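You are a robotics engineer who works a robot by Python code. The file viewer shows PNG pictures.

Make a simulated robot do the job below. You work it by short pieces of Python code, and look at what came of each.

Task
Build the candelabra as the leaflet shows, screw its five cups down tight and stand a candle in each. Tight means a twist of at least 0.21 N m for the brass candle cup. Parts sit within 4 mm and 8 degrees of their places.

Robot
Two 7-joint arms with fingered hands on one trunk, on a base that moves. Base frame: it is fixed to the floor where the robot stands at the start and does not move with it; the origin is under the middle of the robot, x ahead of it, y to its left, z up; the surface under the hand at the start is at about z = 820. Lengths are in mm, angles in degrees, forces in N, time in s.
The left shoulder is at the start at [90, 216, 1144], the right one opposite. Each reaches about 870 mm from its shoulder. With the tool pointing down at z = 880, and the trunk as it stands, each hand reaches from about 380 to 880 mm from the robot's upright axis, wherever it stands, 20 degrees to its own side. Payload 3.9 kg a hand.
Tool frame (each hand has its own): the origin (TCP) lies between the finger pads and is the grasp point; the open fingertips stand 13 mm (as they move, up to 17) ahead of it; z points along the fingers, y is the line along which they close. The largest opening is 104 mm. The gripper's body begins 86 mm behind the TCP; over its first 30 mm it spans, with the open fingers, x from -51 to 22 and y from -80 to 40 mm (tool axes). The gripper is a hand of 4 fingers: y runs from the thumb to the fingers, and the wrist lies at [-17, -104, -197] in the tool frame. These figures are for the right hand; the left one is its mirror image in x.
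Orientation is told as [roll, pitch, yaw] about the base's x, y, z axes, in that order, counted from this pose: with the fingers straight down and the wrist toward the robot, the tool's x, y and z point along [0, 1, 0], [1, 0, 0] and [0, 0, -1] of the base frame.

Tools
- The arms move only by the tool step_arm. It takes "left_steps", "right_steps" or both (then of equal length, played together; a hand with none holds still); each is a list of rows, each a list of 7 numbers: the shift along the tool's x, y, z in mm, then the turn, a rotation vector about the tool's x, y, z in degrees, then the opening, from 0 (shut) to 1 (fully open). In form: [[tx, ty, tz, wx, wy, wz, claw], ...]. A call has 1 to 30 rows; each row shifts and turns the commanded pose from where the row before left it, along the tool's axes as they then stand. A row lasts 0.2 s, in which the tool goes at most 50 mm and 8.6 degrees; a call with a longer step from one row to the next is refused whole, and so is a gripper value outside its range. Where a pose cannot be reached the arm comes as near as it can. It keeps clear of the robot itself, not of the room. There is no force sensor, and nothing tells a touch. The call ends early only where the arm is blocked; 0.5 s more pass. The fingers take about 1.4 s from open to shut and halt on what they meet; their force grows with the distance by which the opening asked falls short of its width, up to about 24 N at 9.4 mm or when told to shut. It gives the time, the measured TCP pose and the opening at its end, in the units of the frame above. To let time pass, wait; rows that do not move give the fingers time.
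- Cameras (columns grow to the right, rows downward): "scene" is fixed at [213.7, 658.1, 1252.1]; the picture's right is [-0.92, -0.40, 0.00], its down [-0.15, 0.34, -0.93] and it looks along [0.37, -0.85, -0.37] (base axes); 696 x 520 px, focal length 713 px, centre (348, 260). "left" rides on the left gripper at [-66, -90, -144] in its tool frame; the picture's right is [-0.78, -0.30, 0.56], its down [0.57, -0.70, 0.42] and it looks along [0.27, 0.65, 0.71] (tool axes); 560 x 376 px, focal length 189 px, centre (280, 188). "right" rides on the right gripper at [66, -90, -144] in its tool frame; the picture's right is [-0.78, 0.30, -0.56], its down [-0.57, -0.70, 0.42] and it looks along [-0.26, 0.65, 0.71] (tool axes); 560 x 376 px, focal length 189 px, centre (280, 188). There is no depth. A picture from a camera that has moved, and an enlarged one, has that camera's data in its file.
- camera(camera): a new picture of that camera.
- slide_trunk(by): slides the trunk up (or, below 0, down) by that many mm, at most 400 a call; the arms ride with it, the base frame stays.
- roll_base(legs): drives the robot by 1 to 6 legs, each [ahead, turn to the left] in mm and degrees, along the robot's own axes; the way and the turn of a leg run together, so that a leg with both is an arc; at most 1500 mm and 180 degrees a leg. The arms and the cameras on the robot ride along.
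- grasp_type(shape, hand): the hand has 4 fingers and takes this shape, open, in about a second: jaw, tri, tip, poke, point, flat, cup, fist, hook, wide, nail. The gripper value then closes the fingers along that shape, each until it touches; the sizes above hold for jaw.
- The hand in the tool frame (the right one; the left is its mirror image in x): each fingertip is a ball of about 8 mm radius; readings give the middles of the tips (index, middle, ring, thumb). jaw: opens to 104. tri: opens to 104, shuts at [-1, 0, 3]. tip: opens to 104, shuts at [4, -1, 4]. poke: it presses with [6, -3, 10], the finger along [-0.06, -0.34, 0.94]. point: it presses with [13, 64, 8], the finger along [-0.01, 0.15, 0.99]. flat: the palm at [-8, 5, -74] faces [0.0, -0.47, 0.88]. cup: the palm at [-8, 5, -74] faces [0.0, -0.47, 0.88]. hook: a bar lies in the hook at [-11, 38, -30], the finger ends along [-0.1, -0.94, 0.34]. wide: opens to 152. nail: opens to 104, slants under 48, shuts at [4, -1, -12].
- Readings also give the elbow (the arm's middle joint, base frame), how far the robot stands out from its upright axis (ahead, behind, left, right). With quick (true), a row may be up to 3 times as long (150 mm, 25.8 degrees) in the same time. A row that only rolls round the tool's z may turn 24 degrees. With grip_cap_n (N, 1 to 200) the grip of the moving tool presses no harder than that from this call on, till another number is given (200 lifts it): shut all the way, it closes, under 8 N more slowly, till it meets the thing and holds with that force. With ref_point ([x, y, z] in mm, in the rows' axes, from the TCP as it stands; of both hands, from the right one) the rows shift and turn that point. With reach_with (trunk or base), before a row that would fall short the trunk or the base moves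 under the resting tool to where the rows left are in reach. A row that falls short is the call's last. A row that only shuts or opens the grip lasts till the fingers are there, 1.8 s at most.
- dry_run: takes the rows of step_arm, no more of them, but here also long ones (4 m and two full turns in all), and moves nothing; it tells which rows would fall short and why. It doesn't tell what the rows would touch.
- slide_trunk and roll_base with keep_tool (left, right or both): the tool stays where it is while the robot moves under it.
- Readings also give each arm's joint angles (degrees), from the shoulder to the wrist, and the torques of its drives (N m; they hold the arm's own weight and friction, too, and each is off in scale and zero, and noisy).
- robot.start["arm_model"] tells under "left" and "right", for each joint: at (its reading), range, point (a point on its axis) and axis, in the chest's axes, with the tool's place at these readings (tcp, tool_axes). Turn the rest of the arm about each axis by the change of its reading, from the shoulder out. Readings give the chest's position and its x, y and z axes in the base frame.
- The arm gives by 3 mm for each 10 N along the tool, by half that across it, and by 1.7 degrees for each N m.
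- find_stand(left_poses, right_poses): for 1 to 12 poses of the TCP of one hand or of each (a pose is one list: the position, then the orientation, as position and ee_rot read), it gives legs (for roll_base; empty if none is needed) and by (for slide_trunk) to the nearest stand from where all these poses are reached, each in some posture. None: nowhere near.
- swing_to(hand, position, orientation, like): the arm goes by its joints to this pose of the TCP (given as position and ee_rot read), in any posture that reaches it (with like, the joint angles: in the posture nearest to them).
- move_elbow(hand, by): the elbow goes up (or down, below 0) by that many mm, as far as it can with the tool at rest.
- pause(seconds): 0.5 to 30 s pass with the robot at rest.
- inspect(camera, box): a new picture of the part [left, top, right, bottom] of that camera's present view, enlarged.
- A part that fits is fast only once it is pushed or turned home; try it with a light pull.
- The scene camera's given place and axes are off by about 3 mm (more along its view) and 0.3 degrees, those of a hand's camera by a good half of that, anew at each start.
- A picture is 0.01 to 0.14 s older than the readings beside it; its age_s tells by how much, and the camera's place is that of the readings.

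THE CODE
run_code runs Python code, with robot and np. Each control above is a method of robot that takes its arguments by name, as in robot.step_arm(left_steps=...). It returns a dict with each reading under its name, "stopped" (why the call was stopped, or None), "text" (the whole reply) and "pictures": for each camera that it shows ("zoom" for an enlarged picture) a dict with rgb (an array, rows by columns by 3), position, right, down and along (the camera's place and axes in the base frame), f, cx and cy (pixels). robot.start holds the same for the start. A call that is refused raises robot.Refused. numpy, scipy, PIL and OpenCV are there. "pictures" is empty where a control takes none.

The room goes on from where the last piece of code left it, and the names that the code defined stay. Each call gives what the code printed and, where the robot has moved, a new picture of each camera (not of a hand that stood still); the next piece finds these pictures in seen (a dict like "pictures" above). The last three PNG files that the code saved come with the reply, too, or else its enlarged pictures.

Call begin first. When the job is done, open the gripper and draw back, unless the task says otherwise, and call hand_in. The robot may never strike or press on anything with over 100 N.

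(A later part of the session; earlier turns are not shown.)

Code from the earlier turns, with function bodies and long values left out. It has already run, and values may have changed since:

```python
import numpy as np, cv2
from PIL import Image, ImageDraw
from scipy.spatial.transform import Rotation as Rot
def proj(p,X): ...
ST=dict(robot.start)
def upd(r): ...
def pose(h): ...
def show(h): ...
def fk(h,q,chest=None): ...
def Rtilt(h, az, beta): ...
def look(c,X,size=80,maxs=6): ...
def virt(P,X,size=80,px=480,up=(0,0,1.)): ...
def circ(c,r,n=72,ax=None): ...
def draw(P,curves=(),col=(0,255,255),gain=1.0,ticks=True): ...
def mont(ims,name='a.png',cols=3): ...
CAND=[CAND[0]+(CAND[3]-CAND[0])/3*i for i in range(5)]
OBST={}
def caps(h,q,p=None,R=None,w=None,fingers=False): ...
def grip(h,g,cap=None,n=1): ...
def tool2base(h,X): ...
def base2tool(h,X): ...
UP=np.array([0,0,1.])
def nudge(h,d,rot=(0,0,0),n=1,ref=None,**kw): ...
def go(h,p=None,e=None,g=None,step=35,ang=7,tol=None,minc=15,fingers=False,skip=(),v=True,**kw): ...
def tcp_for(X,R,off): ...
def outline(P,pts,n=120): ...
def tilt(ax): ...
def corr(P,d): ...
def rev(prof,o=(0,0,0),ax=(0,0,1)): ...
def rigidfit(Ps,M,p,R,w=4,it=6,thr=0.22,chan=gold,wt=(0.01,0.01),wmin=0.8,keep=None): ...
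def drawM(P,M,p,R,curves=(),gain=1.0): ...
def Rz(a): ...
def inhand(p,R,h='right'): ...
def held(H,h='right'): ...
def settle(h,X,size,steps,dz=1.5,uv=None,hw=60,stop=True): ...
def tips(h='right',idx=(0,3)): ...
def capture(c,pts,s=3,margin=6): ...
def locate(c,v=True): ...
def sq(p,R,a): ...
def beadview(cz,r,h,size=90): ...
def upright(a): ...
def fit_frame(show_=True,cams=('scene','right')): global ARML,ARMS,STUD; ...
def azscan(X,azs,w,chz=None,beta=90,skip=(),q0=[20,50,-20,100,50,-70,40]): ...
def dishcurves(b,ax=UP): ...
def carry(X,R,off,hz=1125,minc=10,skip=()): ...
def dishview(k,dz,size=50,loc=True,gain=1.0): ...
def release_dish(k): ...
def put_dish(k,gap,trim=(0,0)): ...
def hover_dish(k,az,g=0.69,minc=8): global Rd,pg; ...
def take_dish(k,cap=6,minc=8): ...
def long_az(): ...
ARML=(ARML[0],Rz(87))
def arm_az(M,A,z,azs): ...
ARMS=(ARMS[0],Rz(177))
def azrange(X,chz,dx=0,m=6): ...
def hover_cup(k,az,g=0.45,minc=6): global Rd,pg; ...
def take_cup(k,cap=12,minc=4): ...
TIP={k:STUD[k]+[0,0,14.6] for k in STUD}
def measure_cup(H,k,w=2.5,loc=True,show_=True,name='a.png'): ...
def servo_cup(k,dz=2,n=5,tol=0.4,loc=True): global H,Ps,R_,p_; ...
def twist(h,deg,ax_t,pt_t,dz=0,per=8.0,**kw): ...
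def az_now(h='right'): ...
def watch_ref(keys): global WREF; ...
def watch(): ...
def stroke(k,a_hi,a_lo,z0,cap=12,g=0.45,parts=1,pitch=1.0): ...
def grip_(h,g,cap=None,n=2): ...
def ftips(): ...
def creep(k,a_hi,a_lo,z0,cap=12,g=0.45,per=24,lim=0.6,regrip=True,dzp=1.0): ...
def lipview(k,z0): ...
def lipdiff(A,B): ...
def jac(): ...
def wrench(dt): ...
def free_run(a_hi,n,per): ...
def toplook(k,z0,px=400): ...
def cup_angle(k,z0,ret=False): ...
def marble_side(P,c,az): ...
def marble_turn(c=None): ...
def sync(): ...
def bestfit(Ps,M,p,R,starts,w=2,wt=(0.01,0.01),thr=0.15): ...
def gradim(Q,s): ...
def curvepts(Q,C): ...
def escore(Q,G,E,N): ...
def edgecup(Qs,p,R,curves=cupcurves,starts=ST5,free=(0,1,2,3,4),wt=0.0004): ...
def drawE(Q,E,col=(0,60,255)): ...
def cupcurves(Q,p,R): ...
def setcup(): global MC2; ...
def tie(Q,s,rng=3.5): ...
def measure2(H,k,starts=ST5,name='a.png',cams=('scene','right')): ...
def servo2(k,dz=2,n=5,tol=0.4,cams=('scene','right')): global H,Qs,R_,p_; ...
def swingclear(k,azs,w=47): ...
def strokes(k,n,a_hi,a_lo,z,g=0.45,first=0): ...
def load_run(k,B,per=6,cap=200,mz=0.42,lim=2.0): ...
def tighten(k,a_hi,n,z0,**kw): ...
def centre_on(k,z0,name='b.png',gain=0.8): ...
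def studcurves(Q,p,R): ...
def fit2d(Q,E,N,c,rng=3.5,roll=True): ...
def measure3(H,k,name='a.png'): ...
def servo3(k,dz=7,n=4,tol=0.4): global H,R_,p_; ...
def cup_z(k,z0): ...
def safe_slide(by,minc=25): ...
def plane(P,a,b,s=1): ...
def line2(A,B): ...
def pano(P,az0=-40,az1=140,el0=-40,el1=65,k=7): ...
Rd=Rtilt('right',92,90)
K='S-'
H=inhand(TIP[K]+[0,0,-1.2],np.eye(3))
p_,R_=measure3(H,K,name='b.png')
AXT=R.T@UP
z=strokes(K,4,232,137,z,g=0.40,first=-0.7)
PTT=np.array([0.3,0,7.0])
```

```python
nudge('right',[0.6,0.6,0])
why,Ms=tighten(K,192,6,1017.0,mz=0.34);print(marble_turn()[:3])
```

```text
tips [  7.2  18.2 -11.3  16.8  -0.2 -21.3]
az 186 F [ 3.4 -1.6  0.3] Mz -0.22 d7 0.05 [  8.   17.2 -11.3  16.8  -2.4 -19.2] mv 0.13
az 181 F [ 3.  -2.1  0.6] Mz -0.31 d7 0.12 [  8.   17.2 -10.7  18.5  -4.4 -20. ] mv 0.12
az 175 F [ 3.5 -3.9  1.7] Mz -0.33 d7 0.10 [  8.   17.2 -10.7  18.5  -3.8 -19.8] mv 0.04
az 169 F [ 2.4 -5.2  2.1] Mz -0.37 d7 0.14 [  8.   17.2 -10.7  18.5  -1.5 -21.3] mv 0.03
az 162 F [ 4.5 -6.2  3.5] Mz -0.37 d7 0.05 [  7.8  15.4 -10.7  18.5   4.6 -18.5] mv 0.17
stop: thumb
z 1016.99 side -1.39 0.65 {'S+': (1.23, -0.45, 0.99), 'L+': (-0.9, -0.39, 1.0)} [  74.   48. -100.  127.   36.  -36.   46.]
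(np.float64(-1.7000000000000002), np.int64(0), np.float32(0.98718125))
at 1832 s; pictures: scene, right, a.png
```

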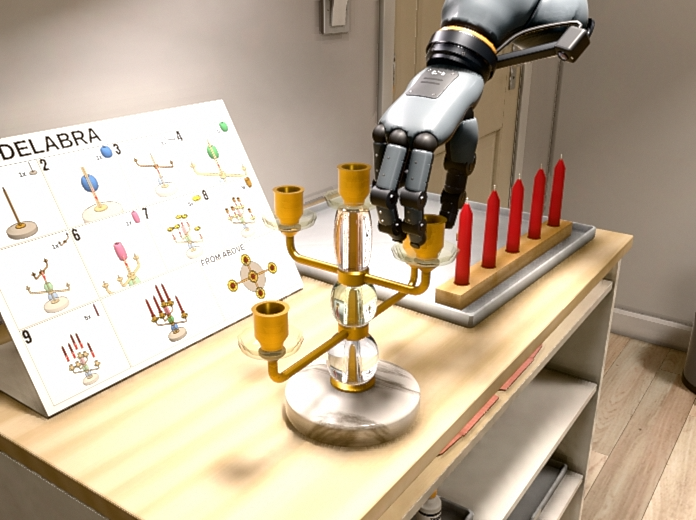

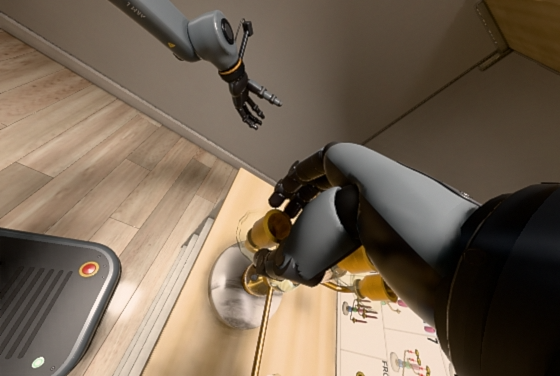

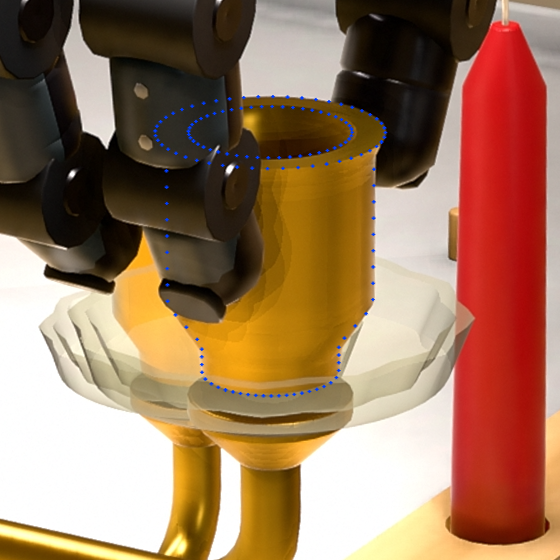

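```python
watch_ref(['S+','L+'])
grip_('right',0,cap=10)
for i in range(4):
    nudge('right',np.array([-0.19,-0.98,0])*1.9,n=2);print(ST['right_position'],watch(),marble_turn()[0])
grip_('right',0.40);print(watch())
go('right',pose('right')[0]+[0,0,45],step=10,minc=None,v=False)
OBST['cupS-']=0;sync()
go('right',np.r_[pose('right')[0][:2],1150],fingers=True,minc=8)
go('right',[500,10,1150],Rtilt('right',115,90),fingers=True,minc=10)
r=upd(robot.move_elbow(hand='right',by=-60));show('right')
ARMS=(ARMS[0],Rz(4)@ARMS[1]);ARML=(ARML[0],Rz(2)@ARML[1]);fit_frame();sync()
```

```text
[386.2, 78.2, 1046.0] {'S+': (-0.31, 0.09, 0.99), 'L+': (0.19, 0.06, 1.0)} -1.7000000000000002
[385.6, 75.0, 1046.8] {'S+': (-0.5, 0.17, 1.0), 'L+': (0.39, 0.14, 1.0)} -1.7000000000000002
[385.3, 74.7, 1047.8] {'S+': (-2.05, 0.82, 1.0), 'L+': (0.68, 0.25, 1.0)} -1.7000000000000002
[385.1, 74.2, 1047.8] {'S+': (-2.14, 0.86, 1.0), 'L+': (0.87, 0.31, 1.0)} -1.7000000000000002
{'S+': (-2.2, 0.86, 0.99), 'L+': (1.14, 0.43, 1.0)}
right [ 384.5   73.3 1151.8] err [ 0.8 -2.5 -1.8] [-0.1  0.   0. ] w 42.3 q [ 89  57 -96 137  56 -37  43] clear 74 middle cupC
right [ 501.4    5.6 1147.1] err [-1.4  4.4  2.9] [-0.3 -0.   0.2] w 42.3 q [ 82  58 -92 129  43 -60  81] clear 66 index cupC
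right [ 499.8    6.9 1148.1] [ 0.1 -0.1 24.9] w 42.3 q [ 71.2  55.9 -80.6 129.   41.4 -65.9  74.4] elb [ 323.  -390.2 1375.8] t 1843.9
hub [466.06  60.65 927.55] az 80.6 tilt [ 0.41 -0.06] (252, 0.05)
hub [466.79  60.23 987.36] az 170.1 tilt [0.17 0.64] (239, 0.07)
{'L+': array([487.52, 188.86, 953.34]), 'L-': array([444.98, -67.63, 953.36]), 'S-': array([ 387.08,   74.49, 1013.24]), 'S+': array([ 546.65,   46.54, 1013.08]), 'C': array([ 466.4 ,   60.75, 1048.8 ])}
at 1844 s; pictures: scene, right, a.png
```

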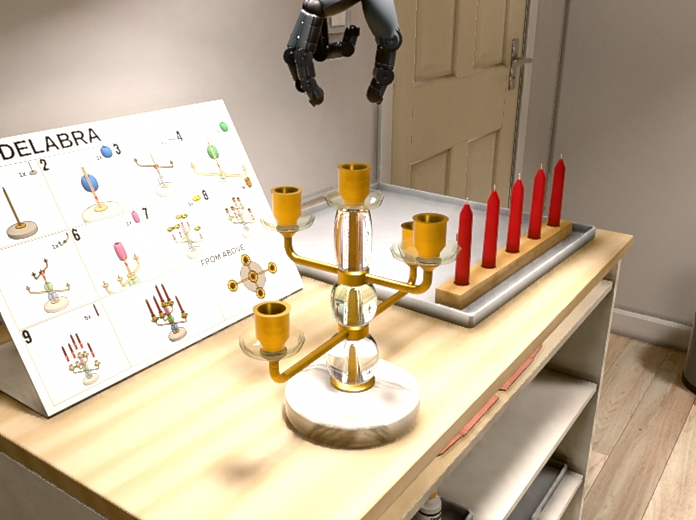

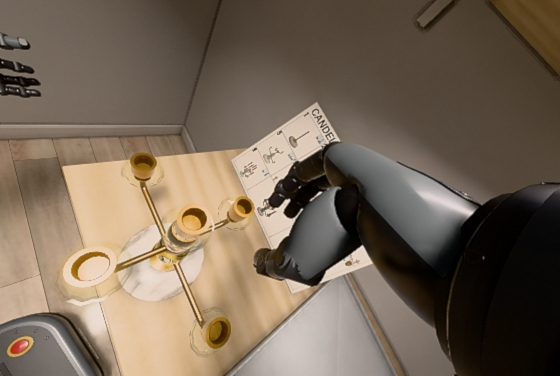

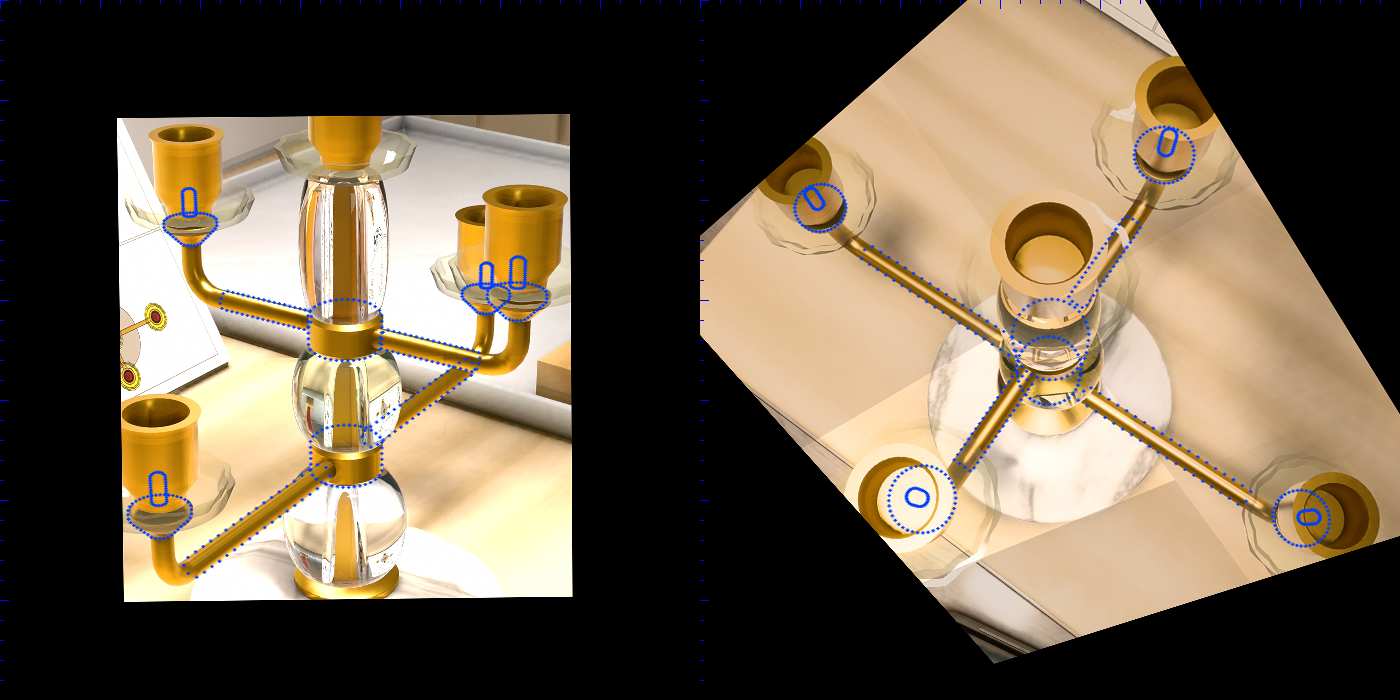

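```python
K='L+';Rg=Rtilt('right',100,90);pg=tcp_for(STUD[K]+[0,0,3.7+23],Rg,[-1,0,3.8])
go('right',np.r_[pg[:2],1150],Rg,g=0.47,fingers=True,minc=15)
go('right',pg+[0,0,40],Rg,step=20,tol=1.0,fingers=True,minc=10,skip=('cupL+','dishL+'))
go('right',pg,Rg,step=8,tol=0.9,fingers=True,minc=10,skip=('cupL+','dishL+','L1'))
watch_ref(['S+','L+','S-']);w=watch()
grip_('right',0,cap=10);t=np.array([-0.99,0.14,0])
for i in range(7):
    nudge('right',t*1.8,n=2);w=watch();print(ST['right_position'],w,marble_turn()[0])
    if w['L+'][0]/0.8>7.6: break
grip_('right',0.45);print(watch())
X=TIP[K];mont([virt(look('scene',X,120),X,110,400)['rgb']],'a.png')
```

```text
right [ 486.6  190.7 1148.2] err [ 0.7 -0.9  1.8] [ 0.  -0.2 -0.1] w 47.7 q [ 80  15 -81 101  42 -86  94] clear 113 thumb cupC
right [ 487.2  190.7 1023. ] err [ 0.1 -0.9  0.8] [-0.2  0.3 -0.2] w 47.7 q [ 72  11 -93  91  31 -75  99] clear 46 thumb L1
right [488.4 189.3 983.9] err [-1.1  0.5 -0.1] [-0.   0.2 -0.1] w 47.7 q [ 70   9 -97  86  28 -71 101] clear 48 wrist dishC
[487.3, 189.7, 983.9] {'S+': (-1.54, 7.37, 0.8), 'L+': (0.38, 0.22, 1.0), 'S-': (0.14, 0.01, 1.0)} -1.7000000000000002
[486.2, 190.5, 984.4] {'S+': (-1.94, 6.53, 0.87), 'L+': (0.5, 0.33, 1.0), 'S-': (0.18, -0.01, 1.0)} -1.7000000000000002
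[485.7, 189.0, 983.4] {'S+': (0.04, 6.65, 0.86), 'L+': (1.86, 0.82, 1.0), 'S-': (0.67, -0.37, 1.0)} -1.7000000000000002
[483.1, 189.9, 984.1] {'S+': (1.94, 7.17, 0.86), 'L+': (3.57, 1.51, 1.0), 'S-': (1.24, -0.86, 0.99)} -1.7000000000000002
[480.3, 190.6, 983.5] {'S+': (3.94, 8.55, 0.73), 'L+': (5.05, 2.13, 0.99), 'S-': (1.72, -1.24, 0.99)} -1.7000000000000002
[477.6, 191.5, 983.4] {'S+': (6.82, 9.24, 0.68), 'L+': (7.44, 2.94, 0.99), 'S-': (2.44, -1.86, 0.99)} -1.6
{'S+': (50.15, 3.63, 0.67), 'L+': (7.4, 2.84, 0.99), 'S-': (2.45, -1.96, 0.99)}
at 1858 s; pictures: scene, right, a.png
```

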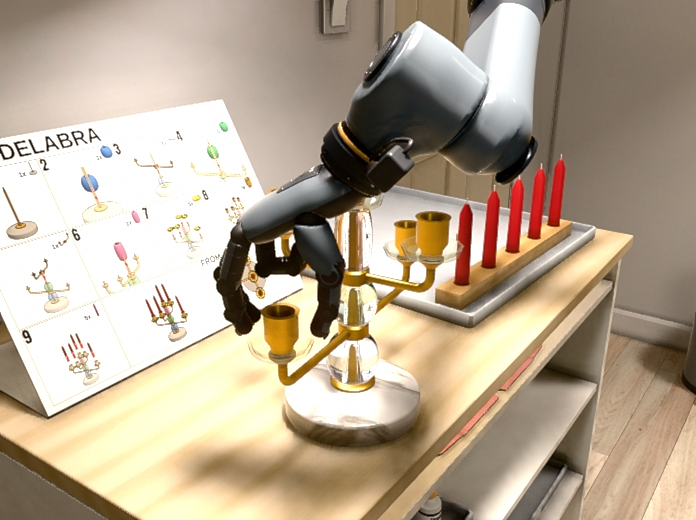

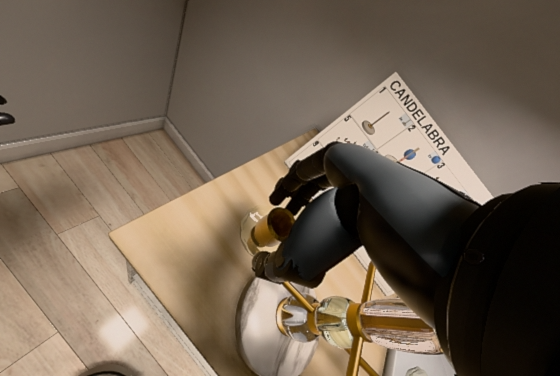

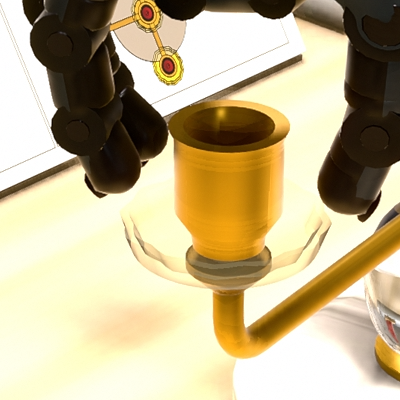

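```python
go('right',pose('right')[0]+[0,0,45],step=10,minc=None,v=False)
go('right',np.r_[pose('right')[0][:2],1150],fingers=True,minc=8,skip=('cupL+',))
go('right',[500,10,1150],Rtilt('right',115,90),fingers=True,minc=10,tol=1.5)
r=upd(robot.move_elbow(hand='right',by=-60));show('right')
ARMS=(ARMS[0],Rz(4)@ARMS[1]);ARML=(ARML[0],Rz(4)@ARML[1]);fit_frame();sync()
print(CAND)
Xc=np.array([410,-329,905.]);Q=virt(look('scene',Xc,200),Xc,190,700)
Image.fromarray(draw(Q,[circ(np.r_[CAND[i][:2],zz],11) for i in range(3) for zz in (855,950)])).save('b.png')
```

```text
right [ 479.   190.8 1146.3] err [-1.9 -0.3  3.7] [0.  0.  0.1] w 47.3 q [ 80  16 -81 102  41 -87  96] clear 113 thumb cupC
right [ 499.4   11.3 1151. ] err [ 0.6 -1.3 -1. ] [-0.  -0.1 -0.2] w 47.3 q [ 71  55 -80 129  42 -67  74] clear 66 thumb cupC
right [ 499.6   10.1 1151.1] [ 0.1  0.1 25.2] w 47.3 q [ 59.2  50.4 -67.9 127.9  39.3 -74.3  66.1] elb [ 314.9 -382.7 1314.8] t 1864.0
hub [467.31  60.84 927.42] az 84.6 tilt [11.18 -0.99] (267, 0.09)
hub [466.57  60.09 987.36] az 174.1 tilt [ 0.04 -0.17] (244, 0.1)
{'L+': array([484.51, 189.82, 952.57]), 'L-': array([459.99, -69.02, 952.9 ]), 'S-': array([ 386.02,   68.36, 1013.24]), 'S+': array([ 547.16,   51.67, 1013.07]), 'C': array([ 466.4 ,   60.75, 1048.8 ])}
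[array([ 430.47, -251.66,  968.83]), array([ 410.24, -329.3 ,  969.19]), array([ 390.02, -406.95,  969.55]), array([ 369.79, -484.59,  969.92]), array([ 349.56, -562.24,  970.28])]
at 1864 s; pictures: scene, right, a.png, b.png
```

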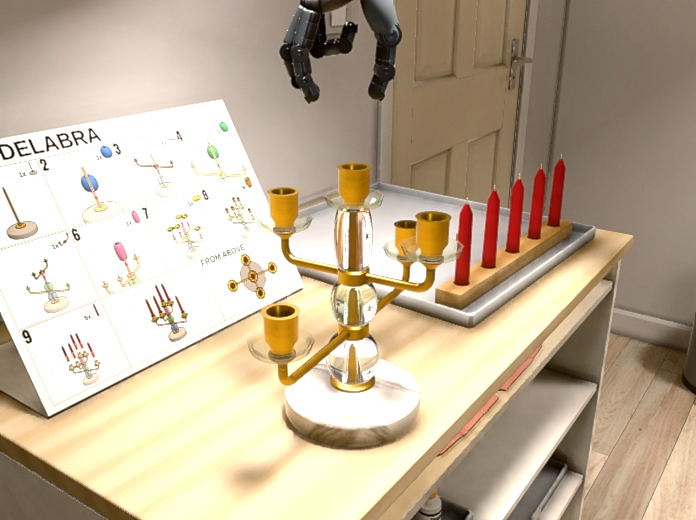

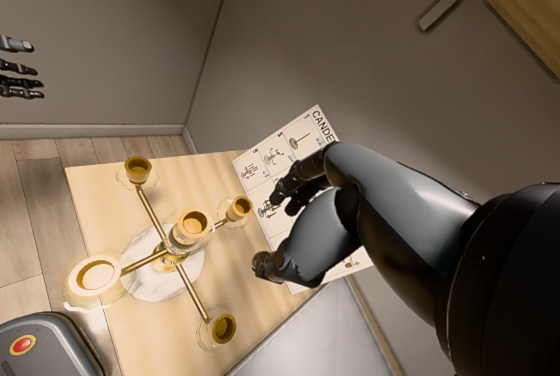

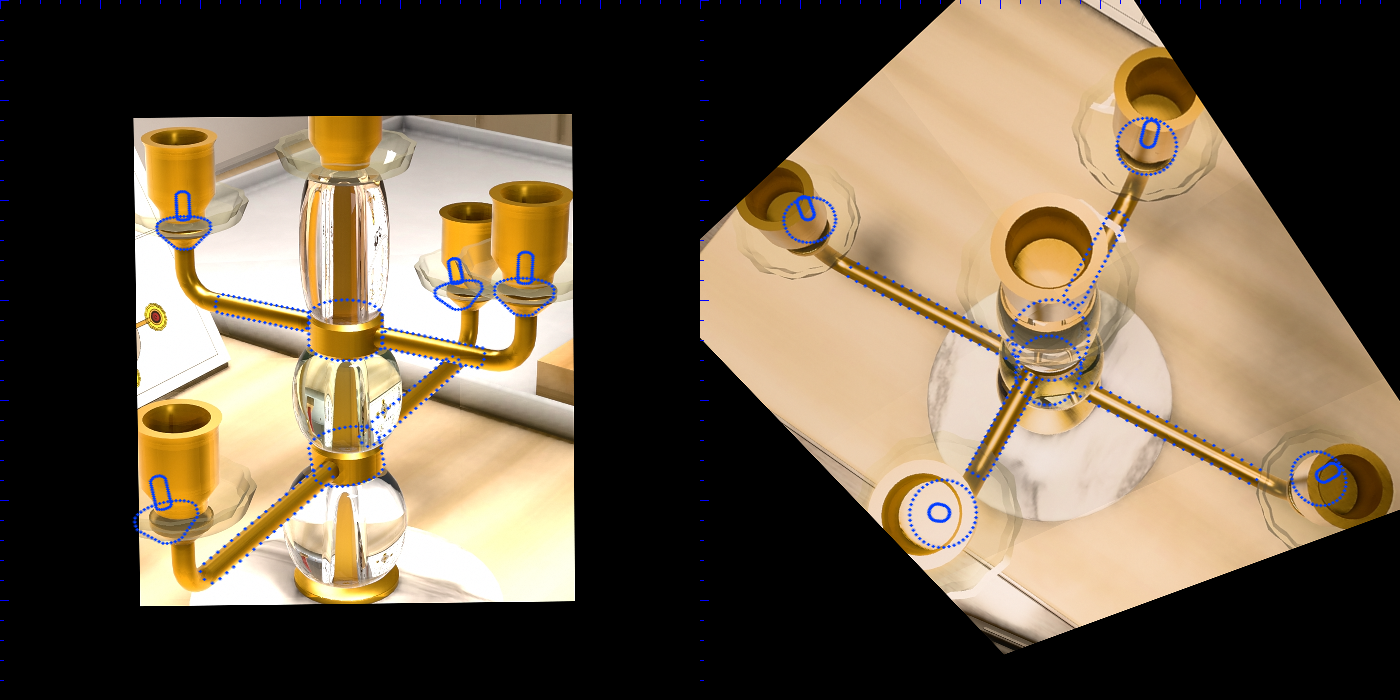

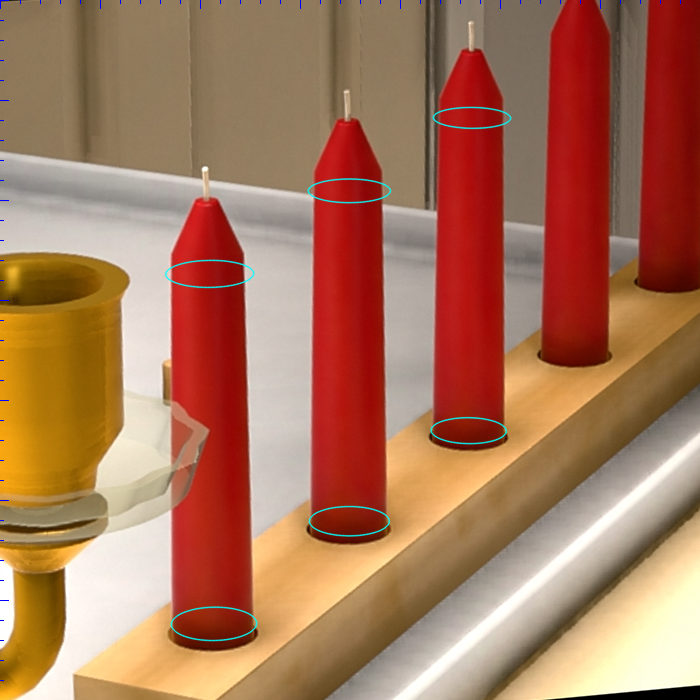

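```python
ARML=(np.array([466.2,60.7,927.5]),Rz(84.6))
for k,s in (('L+',1),('L-',-1)): STUD[k]=ARML[0]+ARML[1]@[130*s,0,25.8]
sync();dl=locate('right',False);MOUTH={};ims=[]
for k in STUD:
    p0=STUD[k]+[0,0,3.8];X=p0+[0,0,20];Qs=[virt(look('scene',X,85),X,80,560),virt(corr(look('right',X,85),dl),X,80,560)]
    p,R,sc=edgecup(Qs,p0,np.eye(3),curves=cupcurves,starts=[(0,0,0),(1,1,0),(-1,-1,0)],free=(0,1,2));MOUTH[k]=p+[0,0,36.3];print(k,MOUTH[k],p-p0,sc[0])
    if k in('C','S+'): ims.append(draw(Qs[1],[circ(MOUTH[k],11.55)]+[circ(MOUTH[k]-[0,0,d],11.55) for d in (20,25)]))
mont(ims,'a.png')
def redch(P):
    if 'red' not in P:
        I=P['rgb'].astype(np.float32);P['red']=(I[...,0]-I[...,1])/(I[...,0]+I[...,1]+20)
    return P['red']
Q=virt(look('scene',[410,-329,910],150),[410,-329,910],140,980);G=redch(Q)
for zz in (858,880,900,920,940,948,952,956,962,967):
    u,v=proj(Q,np.r_[CAND[1][:2],zz]);row=G[int(v)];m=row>0.42;i0=int(u);l=i0;r=i0
    while m[l]: l-=1
    while m[r]: r+=1
    k_=Q['f']/((np.r_[CAND[1][:2],zz]-Q['position'])@Q['along']);print(zz,'r %.2f'%((r-l-1)/2/k_),'off %.2f'%(((r+l+1)/2-u)/k_))
```

```text
L+ [478.06 189.52 993.12] [-0.37 -0.6  -0.28] -1.711
L- [453.74 -68.91 993.32] [-0.23 -0.19 -0.08] -1.539
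S- [ 385.12   67.76 1052.71] [-0.9  -0.6  -0.63] -1.31
S+ [ 547.44   51.69 1052.85] [ 0.29  0.02 -0.32] -1.762
C [ 466.07   60.5  1088.99] [-0.33 -0.25  0.09] -1.648
858 r 9.72 off -0.25
880 r 9.88 off -0.18
900 r 9.60 off -0.25
920 r 9.40 off -0.25
940 r 9.13 off -0.31
948 r 8.97 off -0.31
952 r 8.96 off -0.31
956 r 8.67 off -0.31
962 r 6.05 off -0.38
967 r 3.86 off -0.45
at 1864 s; pictures: a.png
```

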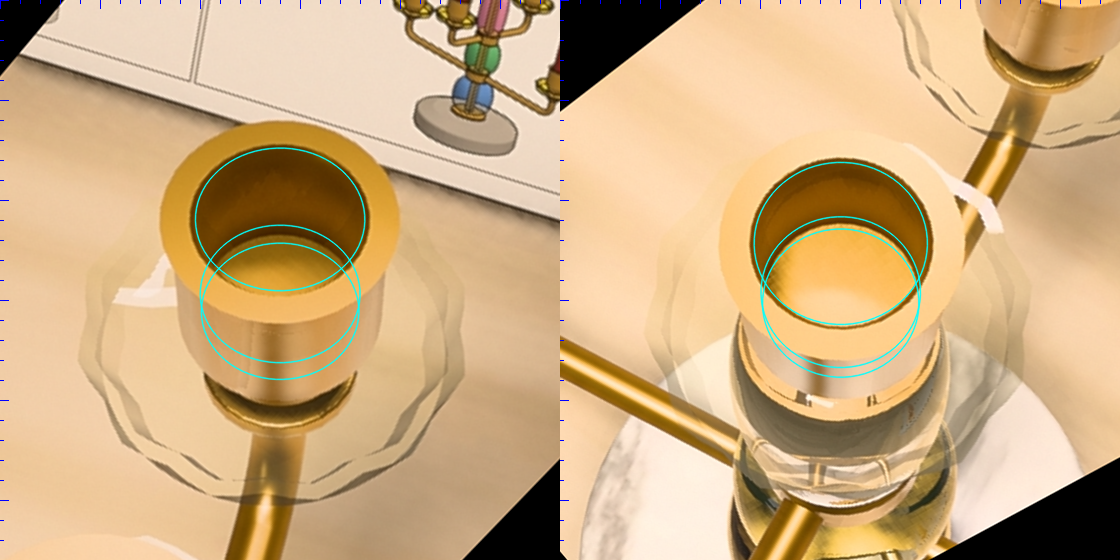

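```python
for k in STUD: STUD[k]=np.r_[MOUTH[k][:2],STUD[k][2]]
sync()
for k in ['L+','S+','S-','C','L-']:
    for dz in (125,92):
        print(k,dz,azscan(MOUTH[k]+[0,0,dz],range(120,211,15),42,chz=1385))
for i in (0,2,4): print(i,azscan(np.r_[CAND[i][:2],944],range(75,211,20),42,chz=1385,skip=('cand%d'%i,)))
```

```text
L+ 125 120:ok m29 c92(thumb) | 135:ok m34 c87(thumb) | 150:ok m37 c82(thumb) | 165:ok m38 c80(thumb) | 180:ok m37 c80(thumb) | 195:ok m33 c81(thumb) | 210:ok m27 c85(thumb)
L+ 92 120:ok m29 c78(thumb) | 135:ok m33 c74(thumb) | 150:ok m37 c69(thumb) | 165:ok m38 c66(thumb) | 180:ok m36 c65(thumb) | 195:ok m32 c67(thumb) | 210:ok m27 c72(thumb)
S+ 125 120:ok m30 c88(thumb) | 135:ok m32 c92(thumb) | 150:ok m35 c96(thumb) | 165:ok m40 c101(thumb) | 180:ok m34 c78(fore) | 195:ok m26 c54(fore) | 210:ok m17 c33(fore)
S+ 92 120:ok m33 c62(thumb) | 135:ok m33 c66(thumb) | 150:ok m36 c72(thumb) | 165:ok m41 c78(thumb) | 180:ok m37 c72(index) | 195:ok m29 c63(fore) | 210:ok m20 c44(fore)
S- 125 120:ok m6 c84(middle) | 135:ok m5 c86(middle) | 150:ok m6 c90(middle) | 165:ok m8 c94(middle) | 180:ok m12 c99(middle) | 195:ok m18 c97(thumb) | 210:ok m24 c93(thumb)
S- 92 120:ok m8 c56(middle) | 135:ok m7 c59(middle) | 150:ok m7 c64(middle) | 165:ok m9 c69(middle) | 180:ok m13 c75(middle) | 195:ok m19 c73(thumb) | 210:ok m25 c68(thumb)
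C 125 120:ok m16 c110(thumb) | 135:ok m16 c110(thumb) | 150:ok m18 c110(thumb) | 165:ok m22 c110(thumb) | 180:ok m28 c110(thumb) | 195:ok m27 c110(thumb) | 210:ok m19 c110(thumb)
C 92 120:ok m17 c78(thumb) | 135:ok m17 c78(thumb) | 150:ok m19 c78(thumb) | 165:ok m22 c78(thumb) | 180:ok m28 c78(thumb) | 195:ok m30 c78(thumb) | 210:ok m21 c78(thumb)
L- 125 120:ok m5 c85(index) | 135:ok m6 c81(index) | 150:ok m9 c79(index) | 165:ok m14 c79(index) | 180:ok m19 c80(middle) | 195:ok m25 c79(middle) | 210:ok m21 c80(middle)
L- 92 120:ok m8 c72(index) | 135:ok m9 c67(index) | 150:ok m11 c65(index) | 165:ok m15 c65(index) | 180:ok m21 c66(middle) | 195:ok m27 c65(middle) | 210:ok m24 c66(middle)
0 75:ok m21 c31(ring) | 95:ok m20 c32(ring) | 115:ok m20 c37(ring) | 135:ok m22 c29(thumb2) | 155:ok m27 c21(thumb2) | 175:ok m34 c20(thumb2) | 195:ok m35 c28(thumb2)
2 75:ok m22 c31(ring) | 95:ok m23 c32(ring) | 115:ok m27 c31(index) | 135:ok m32 c21(index) | 155:ok m39 c19(index) | 175:ok m33 c17(middle) | 195:ok m24 c20(middle)
4 75:ok m27 c55(index) | 95:ok m30 c44(index) | 115:ok m38 c31(index) | 135:ok m39 c21(index) | 155:ok m28 c19(index) | 175:ok m20 c17(middle) | 195:ok m13 c20(middle)
at 1864 s; pictures: none, as the robot has not moved
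```

```python
open('lib12.py','w').write('''
def redch(P):
    if 'red' not in P:
        I=P['rgb'].astype(np.float32);P['red']=(I[...,0]-1.35*I[...,1])/(I[...,0]+I[...,1]+20)*(I[...,2]>0.45*I[...,1]-4)
    return P['red']
def candmodel(lo=-112): return [rev([(0,2.8),(-14.3,9.0)]),rev([(-14.3,9.0),(lo,9.0-0.0122*(lo+14.3))])]
def sides(P,E,N): return np.abs(N[:,0])>0.5
def hover_cand(i,az,minc=12,g=0.42):
    global Rd,pg
    k='cand%d'%i;Rd=Rtilt('right',az,90);pg=tcp_for(CAND[i]-[0,0,30],Rd,[-1.3,0.3,3.8])
    go('right',np.r_[pg[:2],max(1100,pose('right')[0][2])],Rd,g=g,step=30,fingers=True,minc=minc)
    go('right',pg+[0,0,95],Rd,step=25,tol=1.2,fingers=True,minc=minc,v=False,skip=(k,))
    go('right',pg+[0,0,58],Rd,step=12,tol=0.9,fingers=True,minc=minc,skip=(k,))
    X=CAND[i]-[0,0,45];Qs=[virt(look(c,X,150),X,140,560) for c in ('scene','right')];M=candmodel()
    p,R,q=rigidfit(Qs,M,CAND[i],np.eye(3),w=2.5,it=7,thr=0.2,chan=redch,wt=(0.05,0.05))
    c=p-R[:,2]*30;print('top',p,p-CAND[i],'tilt',tilt(R[:,2]),q)
    pg=tcp_for(np.r_[c[:2],939.5],Rd,[-1.3,0.3,3.8]);mont([drawM(Q,M,p,R) for Q in Qs],'a.png');return p,R
''')
exec(open('lib12.py').read())
go('right',[500,-130,1150],Rtilt('right',125,90),g=0.42,fingers=True,minc=15)
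pc,Rc=hover_cand(0,125)
```

```text
right [ 500.5 -129.  1149.9] err [-0.5 -1.   0.1] [ 0.1 -0.1  0.4] w 43.8 q [ 48  80 -58 136  55 -52  42] clear 152 index cupL-
right [ 430.2 -251.4 1150.7] err [-0.7  0.6 -0.8] [-0.1  0.  -0.4] w 43.8 q [ -7 134 -19 144  61  -5  45] clear 160 thumb cand0
right [ 428.6 -250.3 1000.1] err [ 0.9 -0.5  0.5] [0.2 0.1 0.1] w 43.9 q [ -5  82 -34 132  40 -33  24] clear 47 thumb cand1
top [ 430.43 -249.28  969.77] [-0.05  2.38  0.93] tilt [ 0.14 -0.22] (171, 0.1)
at 1874 s; pictures: scene, right, a.png
```

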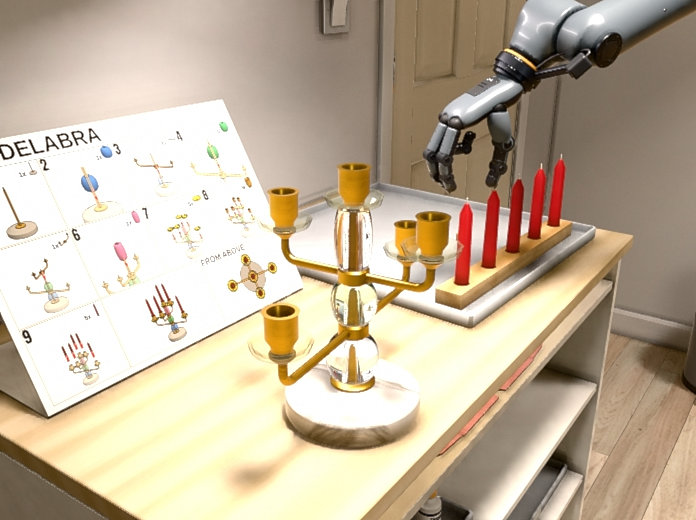

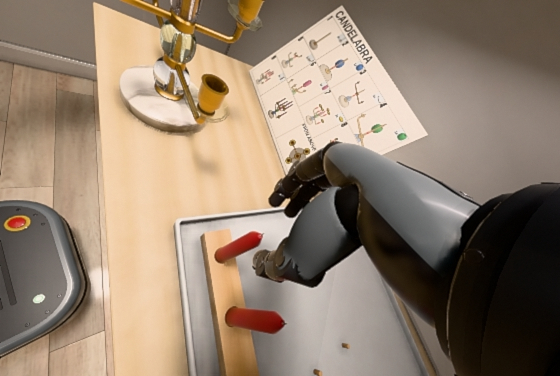

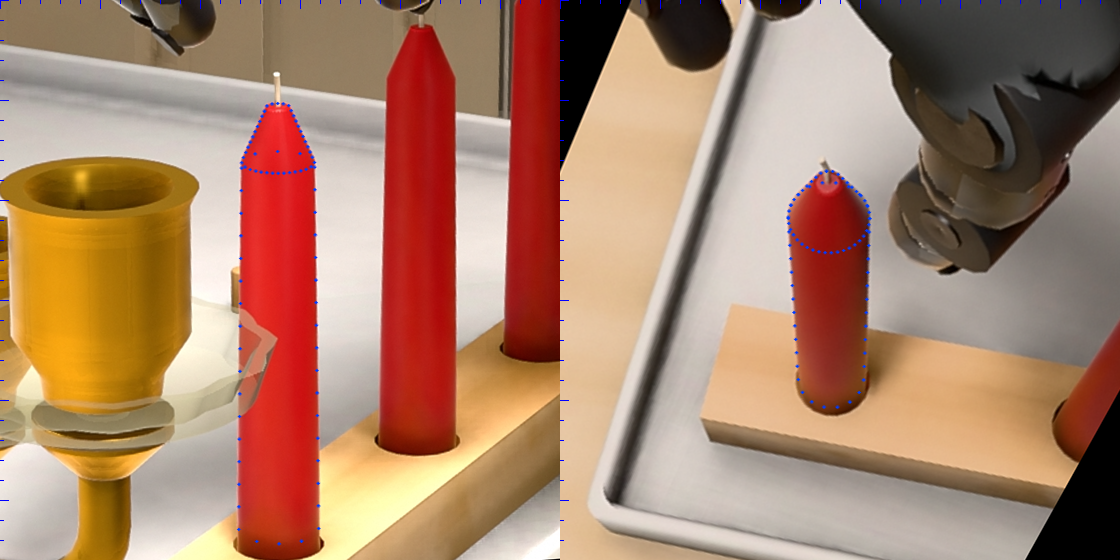

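```python
open('lib12.py','a').write('''
def take_cand(i,cap=9,minc=10):
    k='cand%d'%i
    go('right',pg+[0,0,25],Rd,step=9,tol=0.9,fingers=True,minc=minc,skip=(k,),v=False)
    go('right',pg,Rd,step=9,tol=0.8,fingers=True,minc=minc,skip=(k,))
    grip('right',0.25,cap=4);grip('right',0,cap=4);grip('right',0,cap=cap,n=2)
    nudge('right',[0,0,32],n=8);nudge('right',[0,0,28],n=3);print(ST['right_position'],ST['right_grip_width'],ST['right_fingertips']);OBST.pop(k,None)
''')
exec(open('lib12.py').read())
take_cand(0)
X=tool2base('right',[-1.3,0.3,40]);Qs=[virt(look(c,X,190),X,180,700) for c in ('scene','right')]
top=tool2base('right',[-1.3,0.3,3.8-30]);M=candmodel(-112)
p,R,q=rigidfit(Qs,M,top,np.eye(3),w=3,it=7,thr=0.2,chan=redch,wt=(0.05,0.02));print(p-top,tilt(R[:,2]),q)
mont([drawM(Q,M,p,R,[circ(p-R[:,2]*L,10.5) for L in (130,140)]) for Q in Qs],'a.png')
```

```text
right [ 430.5 -249.3  941.4] err [-1.1  1.   1.9] [ 0.2 -0.1 -0. ] w 43.9 q [ -4  72 -40 123  35 -32  21] clear 34 thumb2 cand1
width 26.0 [[7.7, 19.1, 4.1], [-11.4, 19.4, 3.6], [-30.0, -7.6, -56.3], [-0.1, -20.4, 2.3]]
width 10.5 [[8.2, 12.8, 4.4], [-11.5, 11.9, 4.0], [-30.5, -7.0, -57.4], [-0.7, -15.8, 2.3]]
width 9.8 [[8.1, 11.9, 4.0], [-10.5, 11.2, 3.5], [-29.8, -5.9, -62.8], [-1.1, -14.8, 2.9]]
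[429.8, -249.2, 1001.7] 9.7 [[8.1, 11.9, 4.0], [-10.5, 11.2, 3.5], [-30.3, -5.5, -64.0], [-1.1, -14.8, 2.9]]
[-0.2   1.37  1.53] [0.1  0.42] (129, 0.05)
at 1884 s; pictures: scene, right, a.png
```

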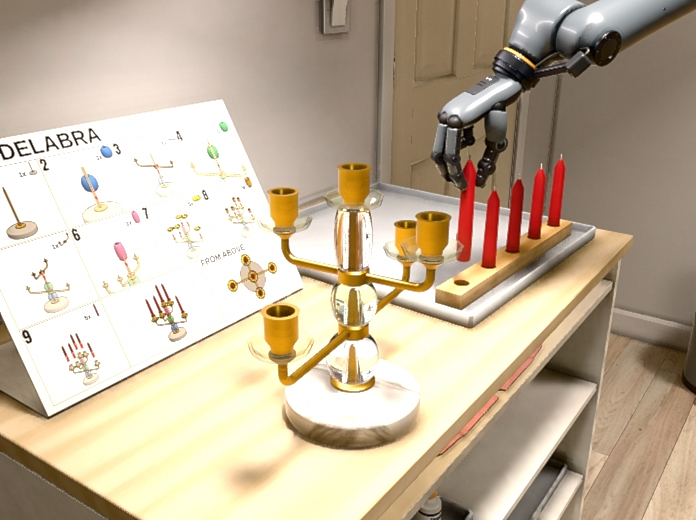

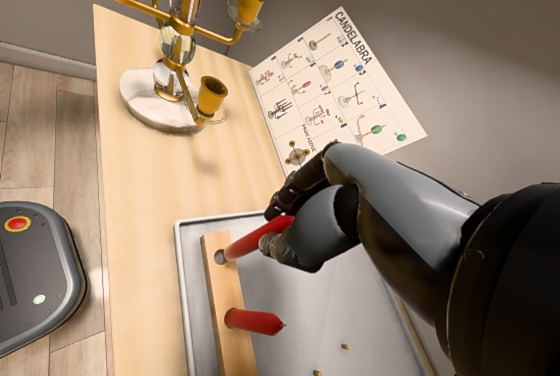

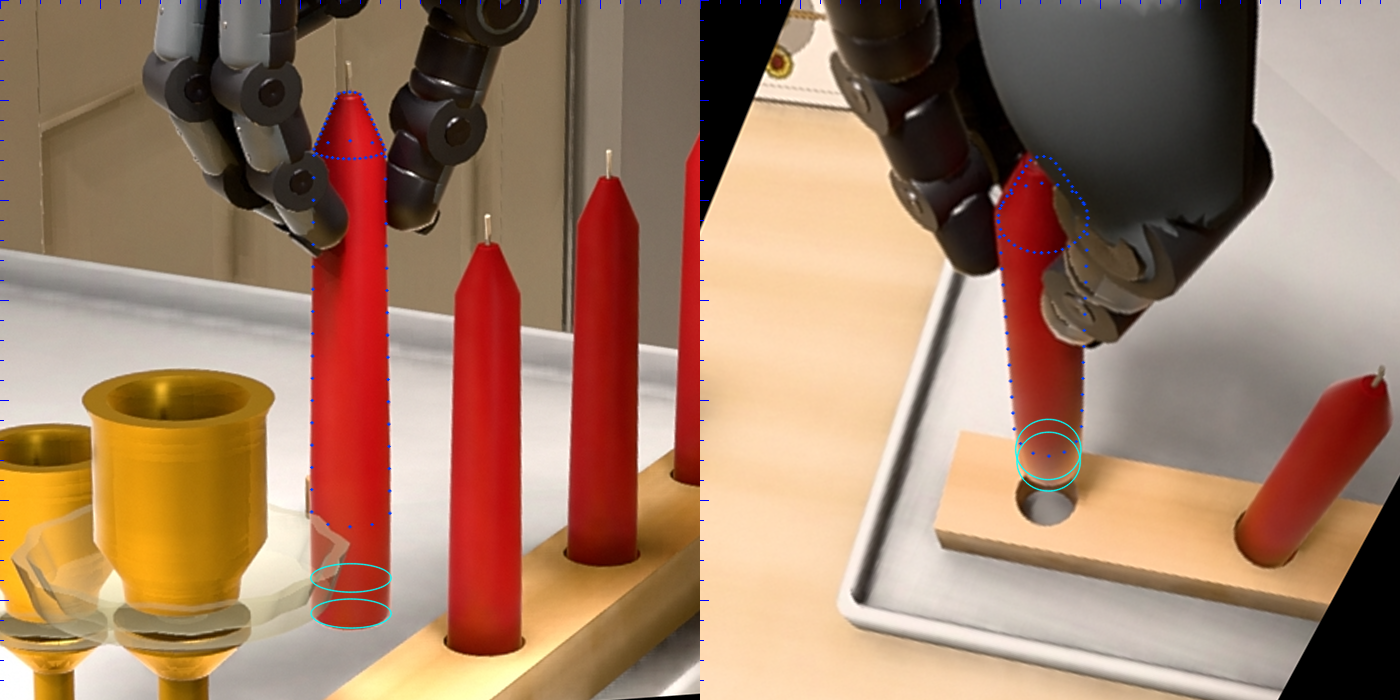

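```python
open('lib12.py','a').write('''
if 'caps0' not in globals(): caps0=caps
HELD=None
def caps(h,q,p=None,R=None,w=None,fingers=False):
    L=caps0(h,q,p,R,w,fingers)
    if HELD is not None and h=='right':
        if p is None: p,R=fk(h,q)[:2]
        L.append(('candle',R@HELD[0]+p,R@HELD[1]+p,13))
    return L
MCD=[rev([(140,2.8),(125.7,9.0)]),rev([(125.7,9.0),(0.2,10.5)])]
def hold_cand(b,R):
    global H,HELD
    H=inhand(b,R);HELD=(base2tool('right',b+R[:,2]*9),base2tool('right',b+R[:,2]*130))
def fit_held(name='b.png'):
    top=tool2base('right',[-1.3,0.3,3.8-30]);X=top-[0,0,65];Qs=[virt(look(c,X,190),X,180,700) for c in ('scene','right')]
    b,R,q=rigidfit(Qs,MCD,top-[0,0,140],np.eye(3),w=3,it=7,thr=0.2,chan=redch,wt=(0.05,0.02));print('in hand',base2tool('right',b),tilt(R[:,2]),q)
    hold_cand(b,R);mont([cv2.resize(drawM(Q,MCD,b,R),(450,450),interpolation=cv2.INTER_AREA) for Q in Qs],name)
def lipcurves(Q,m):
    a=[curvepts(Q,circ(m,r,60)) for r in (16.25,11.9)];h=outline(Q,rev([(-25,14.7),(-3.3,14.7)])+m,60);ok=np.abs(h[1][:,0])>0.9
    return np.vstack([a[0][0],a[1][0],h[0][ok]]),np.vstack([a[0][1],a[1][1],h[1][ok]])
def measure_c(k,name='a.png'):
    b0,R0_=held(H);m=MOUTH[k];X=b0+[0,0,15];A=[];bb=[];tb=[];ims=[];ax0=R0_[:,2];up=b0+ax0*90
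    for c in ('scene','right'):
        P=look(c,X+[0,0,15],150);Q=virt(P,m+[0,0,5],80,560);E,N=lipcurves(Q,m);ds,Es,qs=fit2d(Q,E,N,E.mean(0),roll=False)
        sc=lambda Q,Y:Q['f']/((Y-Q['position'])@Q['along']);r=Q['right'];hs=ds[0]/sc(Q,m)
        Q2=virt(P,b0+[0,0,35],130,780);b,R,q=rigidfit([Q2],MCD,b0,R0_,w=2.5,it=7,thr=0.2,chan=redch,wt=(0.3,0.05))
        def hor(Y,Y0):
            u=proj(Q,Y)-proj(Q,Y0);return u[0]/sc(Q,Y0),u[1]/sc(Q,Y0)
        hf,vf=hor(b,b0);ht,_=hor(b+R[:,2]*90,up)
        A.append(r[:2]);bb.append((b0-m)@r+hf-hs);tb.append(((up-b0)@r+ht-hf)/90)
        if c=='scene': vs=(vf-ds[1]/sc(Q,m),Q['down'])
        print(c,(ds[:2]/7).round(2),qs,np.round([hf,vf,ht],2),q,end=' | ');Q=dict(Q);Q['rgb']=drawE(Q,Es,(0,255,255));ims.append(drawM(Q,MCD,b,R))
    d=np.linalg.solve(A,bb);tl=np.linalg.solve(A,tb);dz=(b0-m)[2]+(vs[0]-(d-(b0-m)[:2])@vs[1][:2])/vs[1][2]
    ax=np.r_[tl,1];ax/=np.linalg.norm(ax);R=Rot.from_rotvec(np.cross(UP,ax)).as_matrix();p=m+np.r_[d,dz]
    print('off',p-m,'tilt',tilt(ax));mont(ims,name);return p,R
def servo_c(k,dz=6,n=4,tol=0.5):
    global p_,R_
    for i in range(n):
        hold_cand(p_,R_);d=MOUTH[k]+[0,0,dz]-p_;rot=upright(R_[:,2])
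        if np.abs(d[:2]).max()<tol and abs(d[2])<2 and np.abs(rot).max()<0.8: return True
        nudge('right',d*0.85,np.where(np.abs(rot)>0.6,rot*0.7,0),ref=p_,n=1)
        p_,R_=measure_c(k)
    hold_cand(p_,R_);return False
def over_cup(k,az,hz,minc=12):
    R=Rtilt('right',az,90);p=tcp_for(MOUTH[k]+[0,0,12],R,H[0]);sk=('cup'+k,'dish'+k)
    go('right',np.r_[p[:2],max(hz,p[2]+12)],R,step=25,ang=6,fingers=True,minc=minc)
    go('right',p+[0,0,12],R,step=20,fingers=True,minc=minc,skip=sk,v=False,tol=1.2)
    go('right',p,R,step=6,tol=1.0,fingers=True,minc=minc,skip=sk)
''')
exec(open('lib12.py').read())
fit_held()
go('right',[540,-230,1100],Rtilt('right',135,90),step=25,fingers=True,minc=20)
go('right',[545,-150,1230],Rtilt('right',150,90),step=25,fingers=True,minc=20)
K='L+';over_cup(K,160,1230)
p_,R_=measure_c(K)
```

```text
in hand [ -0.37   0.56 112.34] [0.07 0.26] (127, 0.05)
right [ 541.3 -230.2 1101.9] err [-1.3  0.2 -1.9] [-0.3  0.   0.4] w 9.7 q [ 27  77 -37 120  76 -48   0] clear 141 fore hood0
right [ 543.7 -151.3 1229.1] err [1.3 1.3 0.9] [ 0.   0.2 -0.1] w 9.8 q [ 46  70 -33 119  91 -67  -6] clear 96 wrist hood0
right [ 476.4  190.8 1233.1] err [ 1.1 -1.7 -3.1] [-0.1  0.  -0.1] w 9.8 q [ 74  23 -59 104  66 -69  22] clear 109 candle dishC
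right [ 477.6  190.2 1116.6] err [-0.1 -1.1  0.9] [-0.2  0.2 -0.1] w 8.4 q [ 64  22 -68 102  55 -60  20] clear 29 candle L1
scene [-0.06  0.18] 0.88 [2.25 1.18 1.21] (39, 0.26) | right [-1.91 -2.55] 0.68 [-0.4  -0.42 -0.36] (38, 0.17) | off [-0.73 -1.03  9.24] tilt [0.34 0.21]
at 1896 s; pictures: scene, right, b.png, a.png
```

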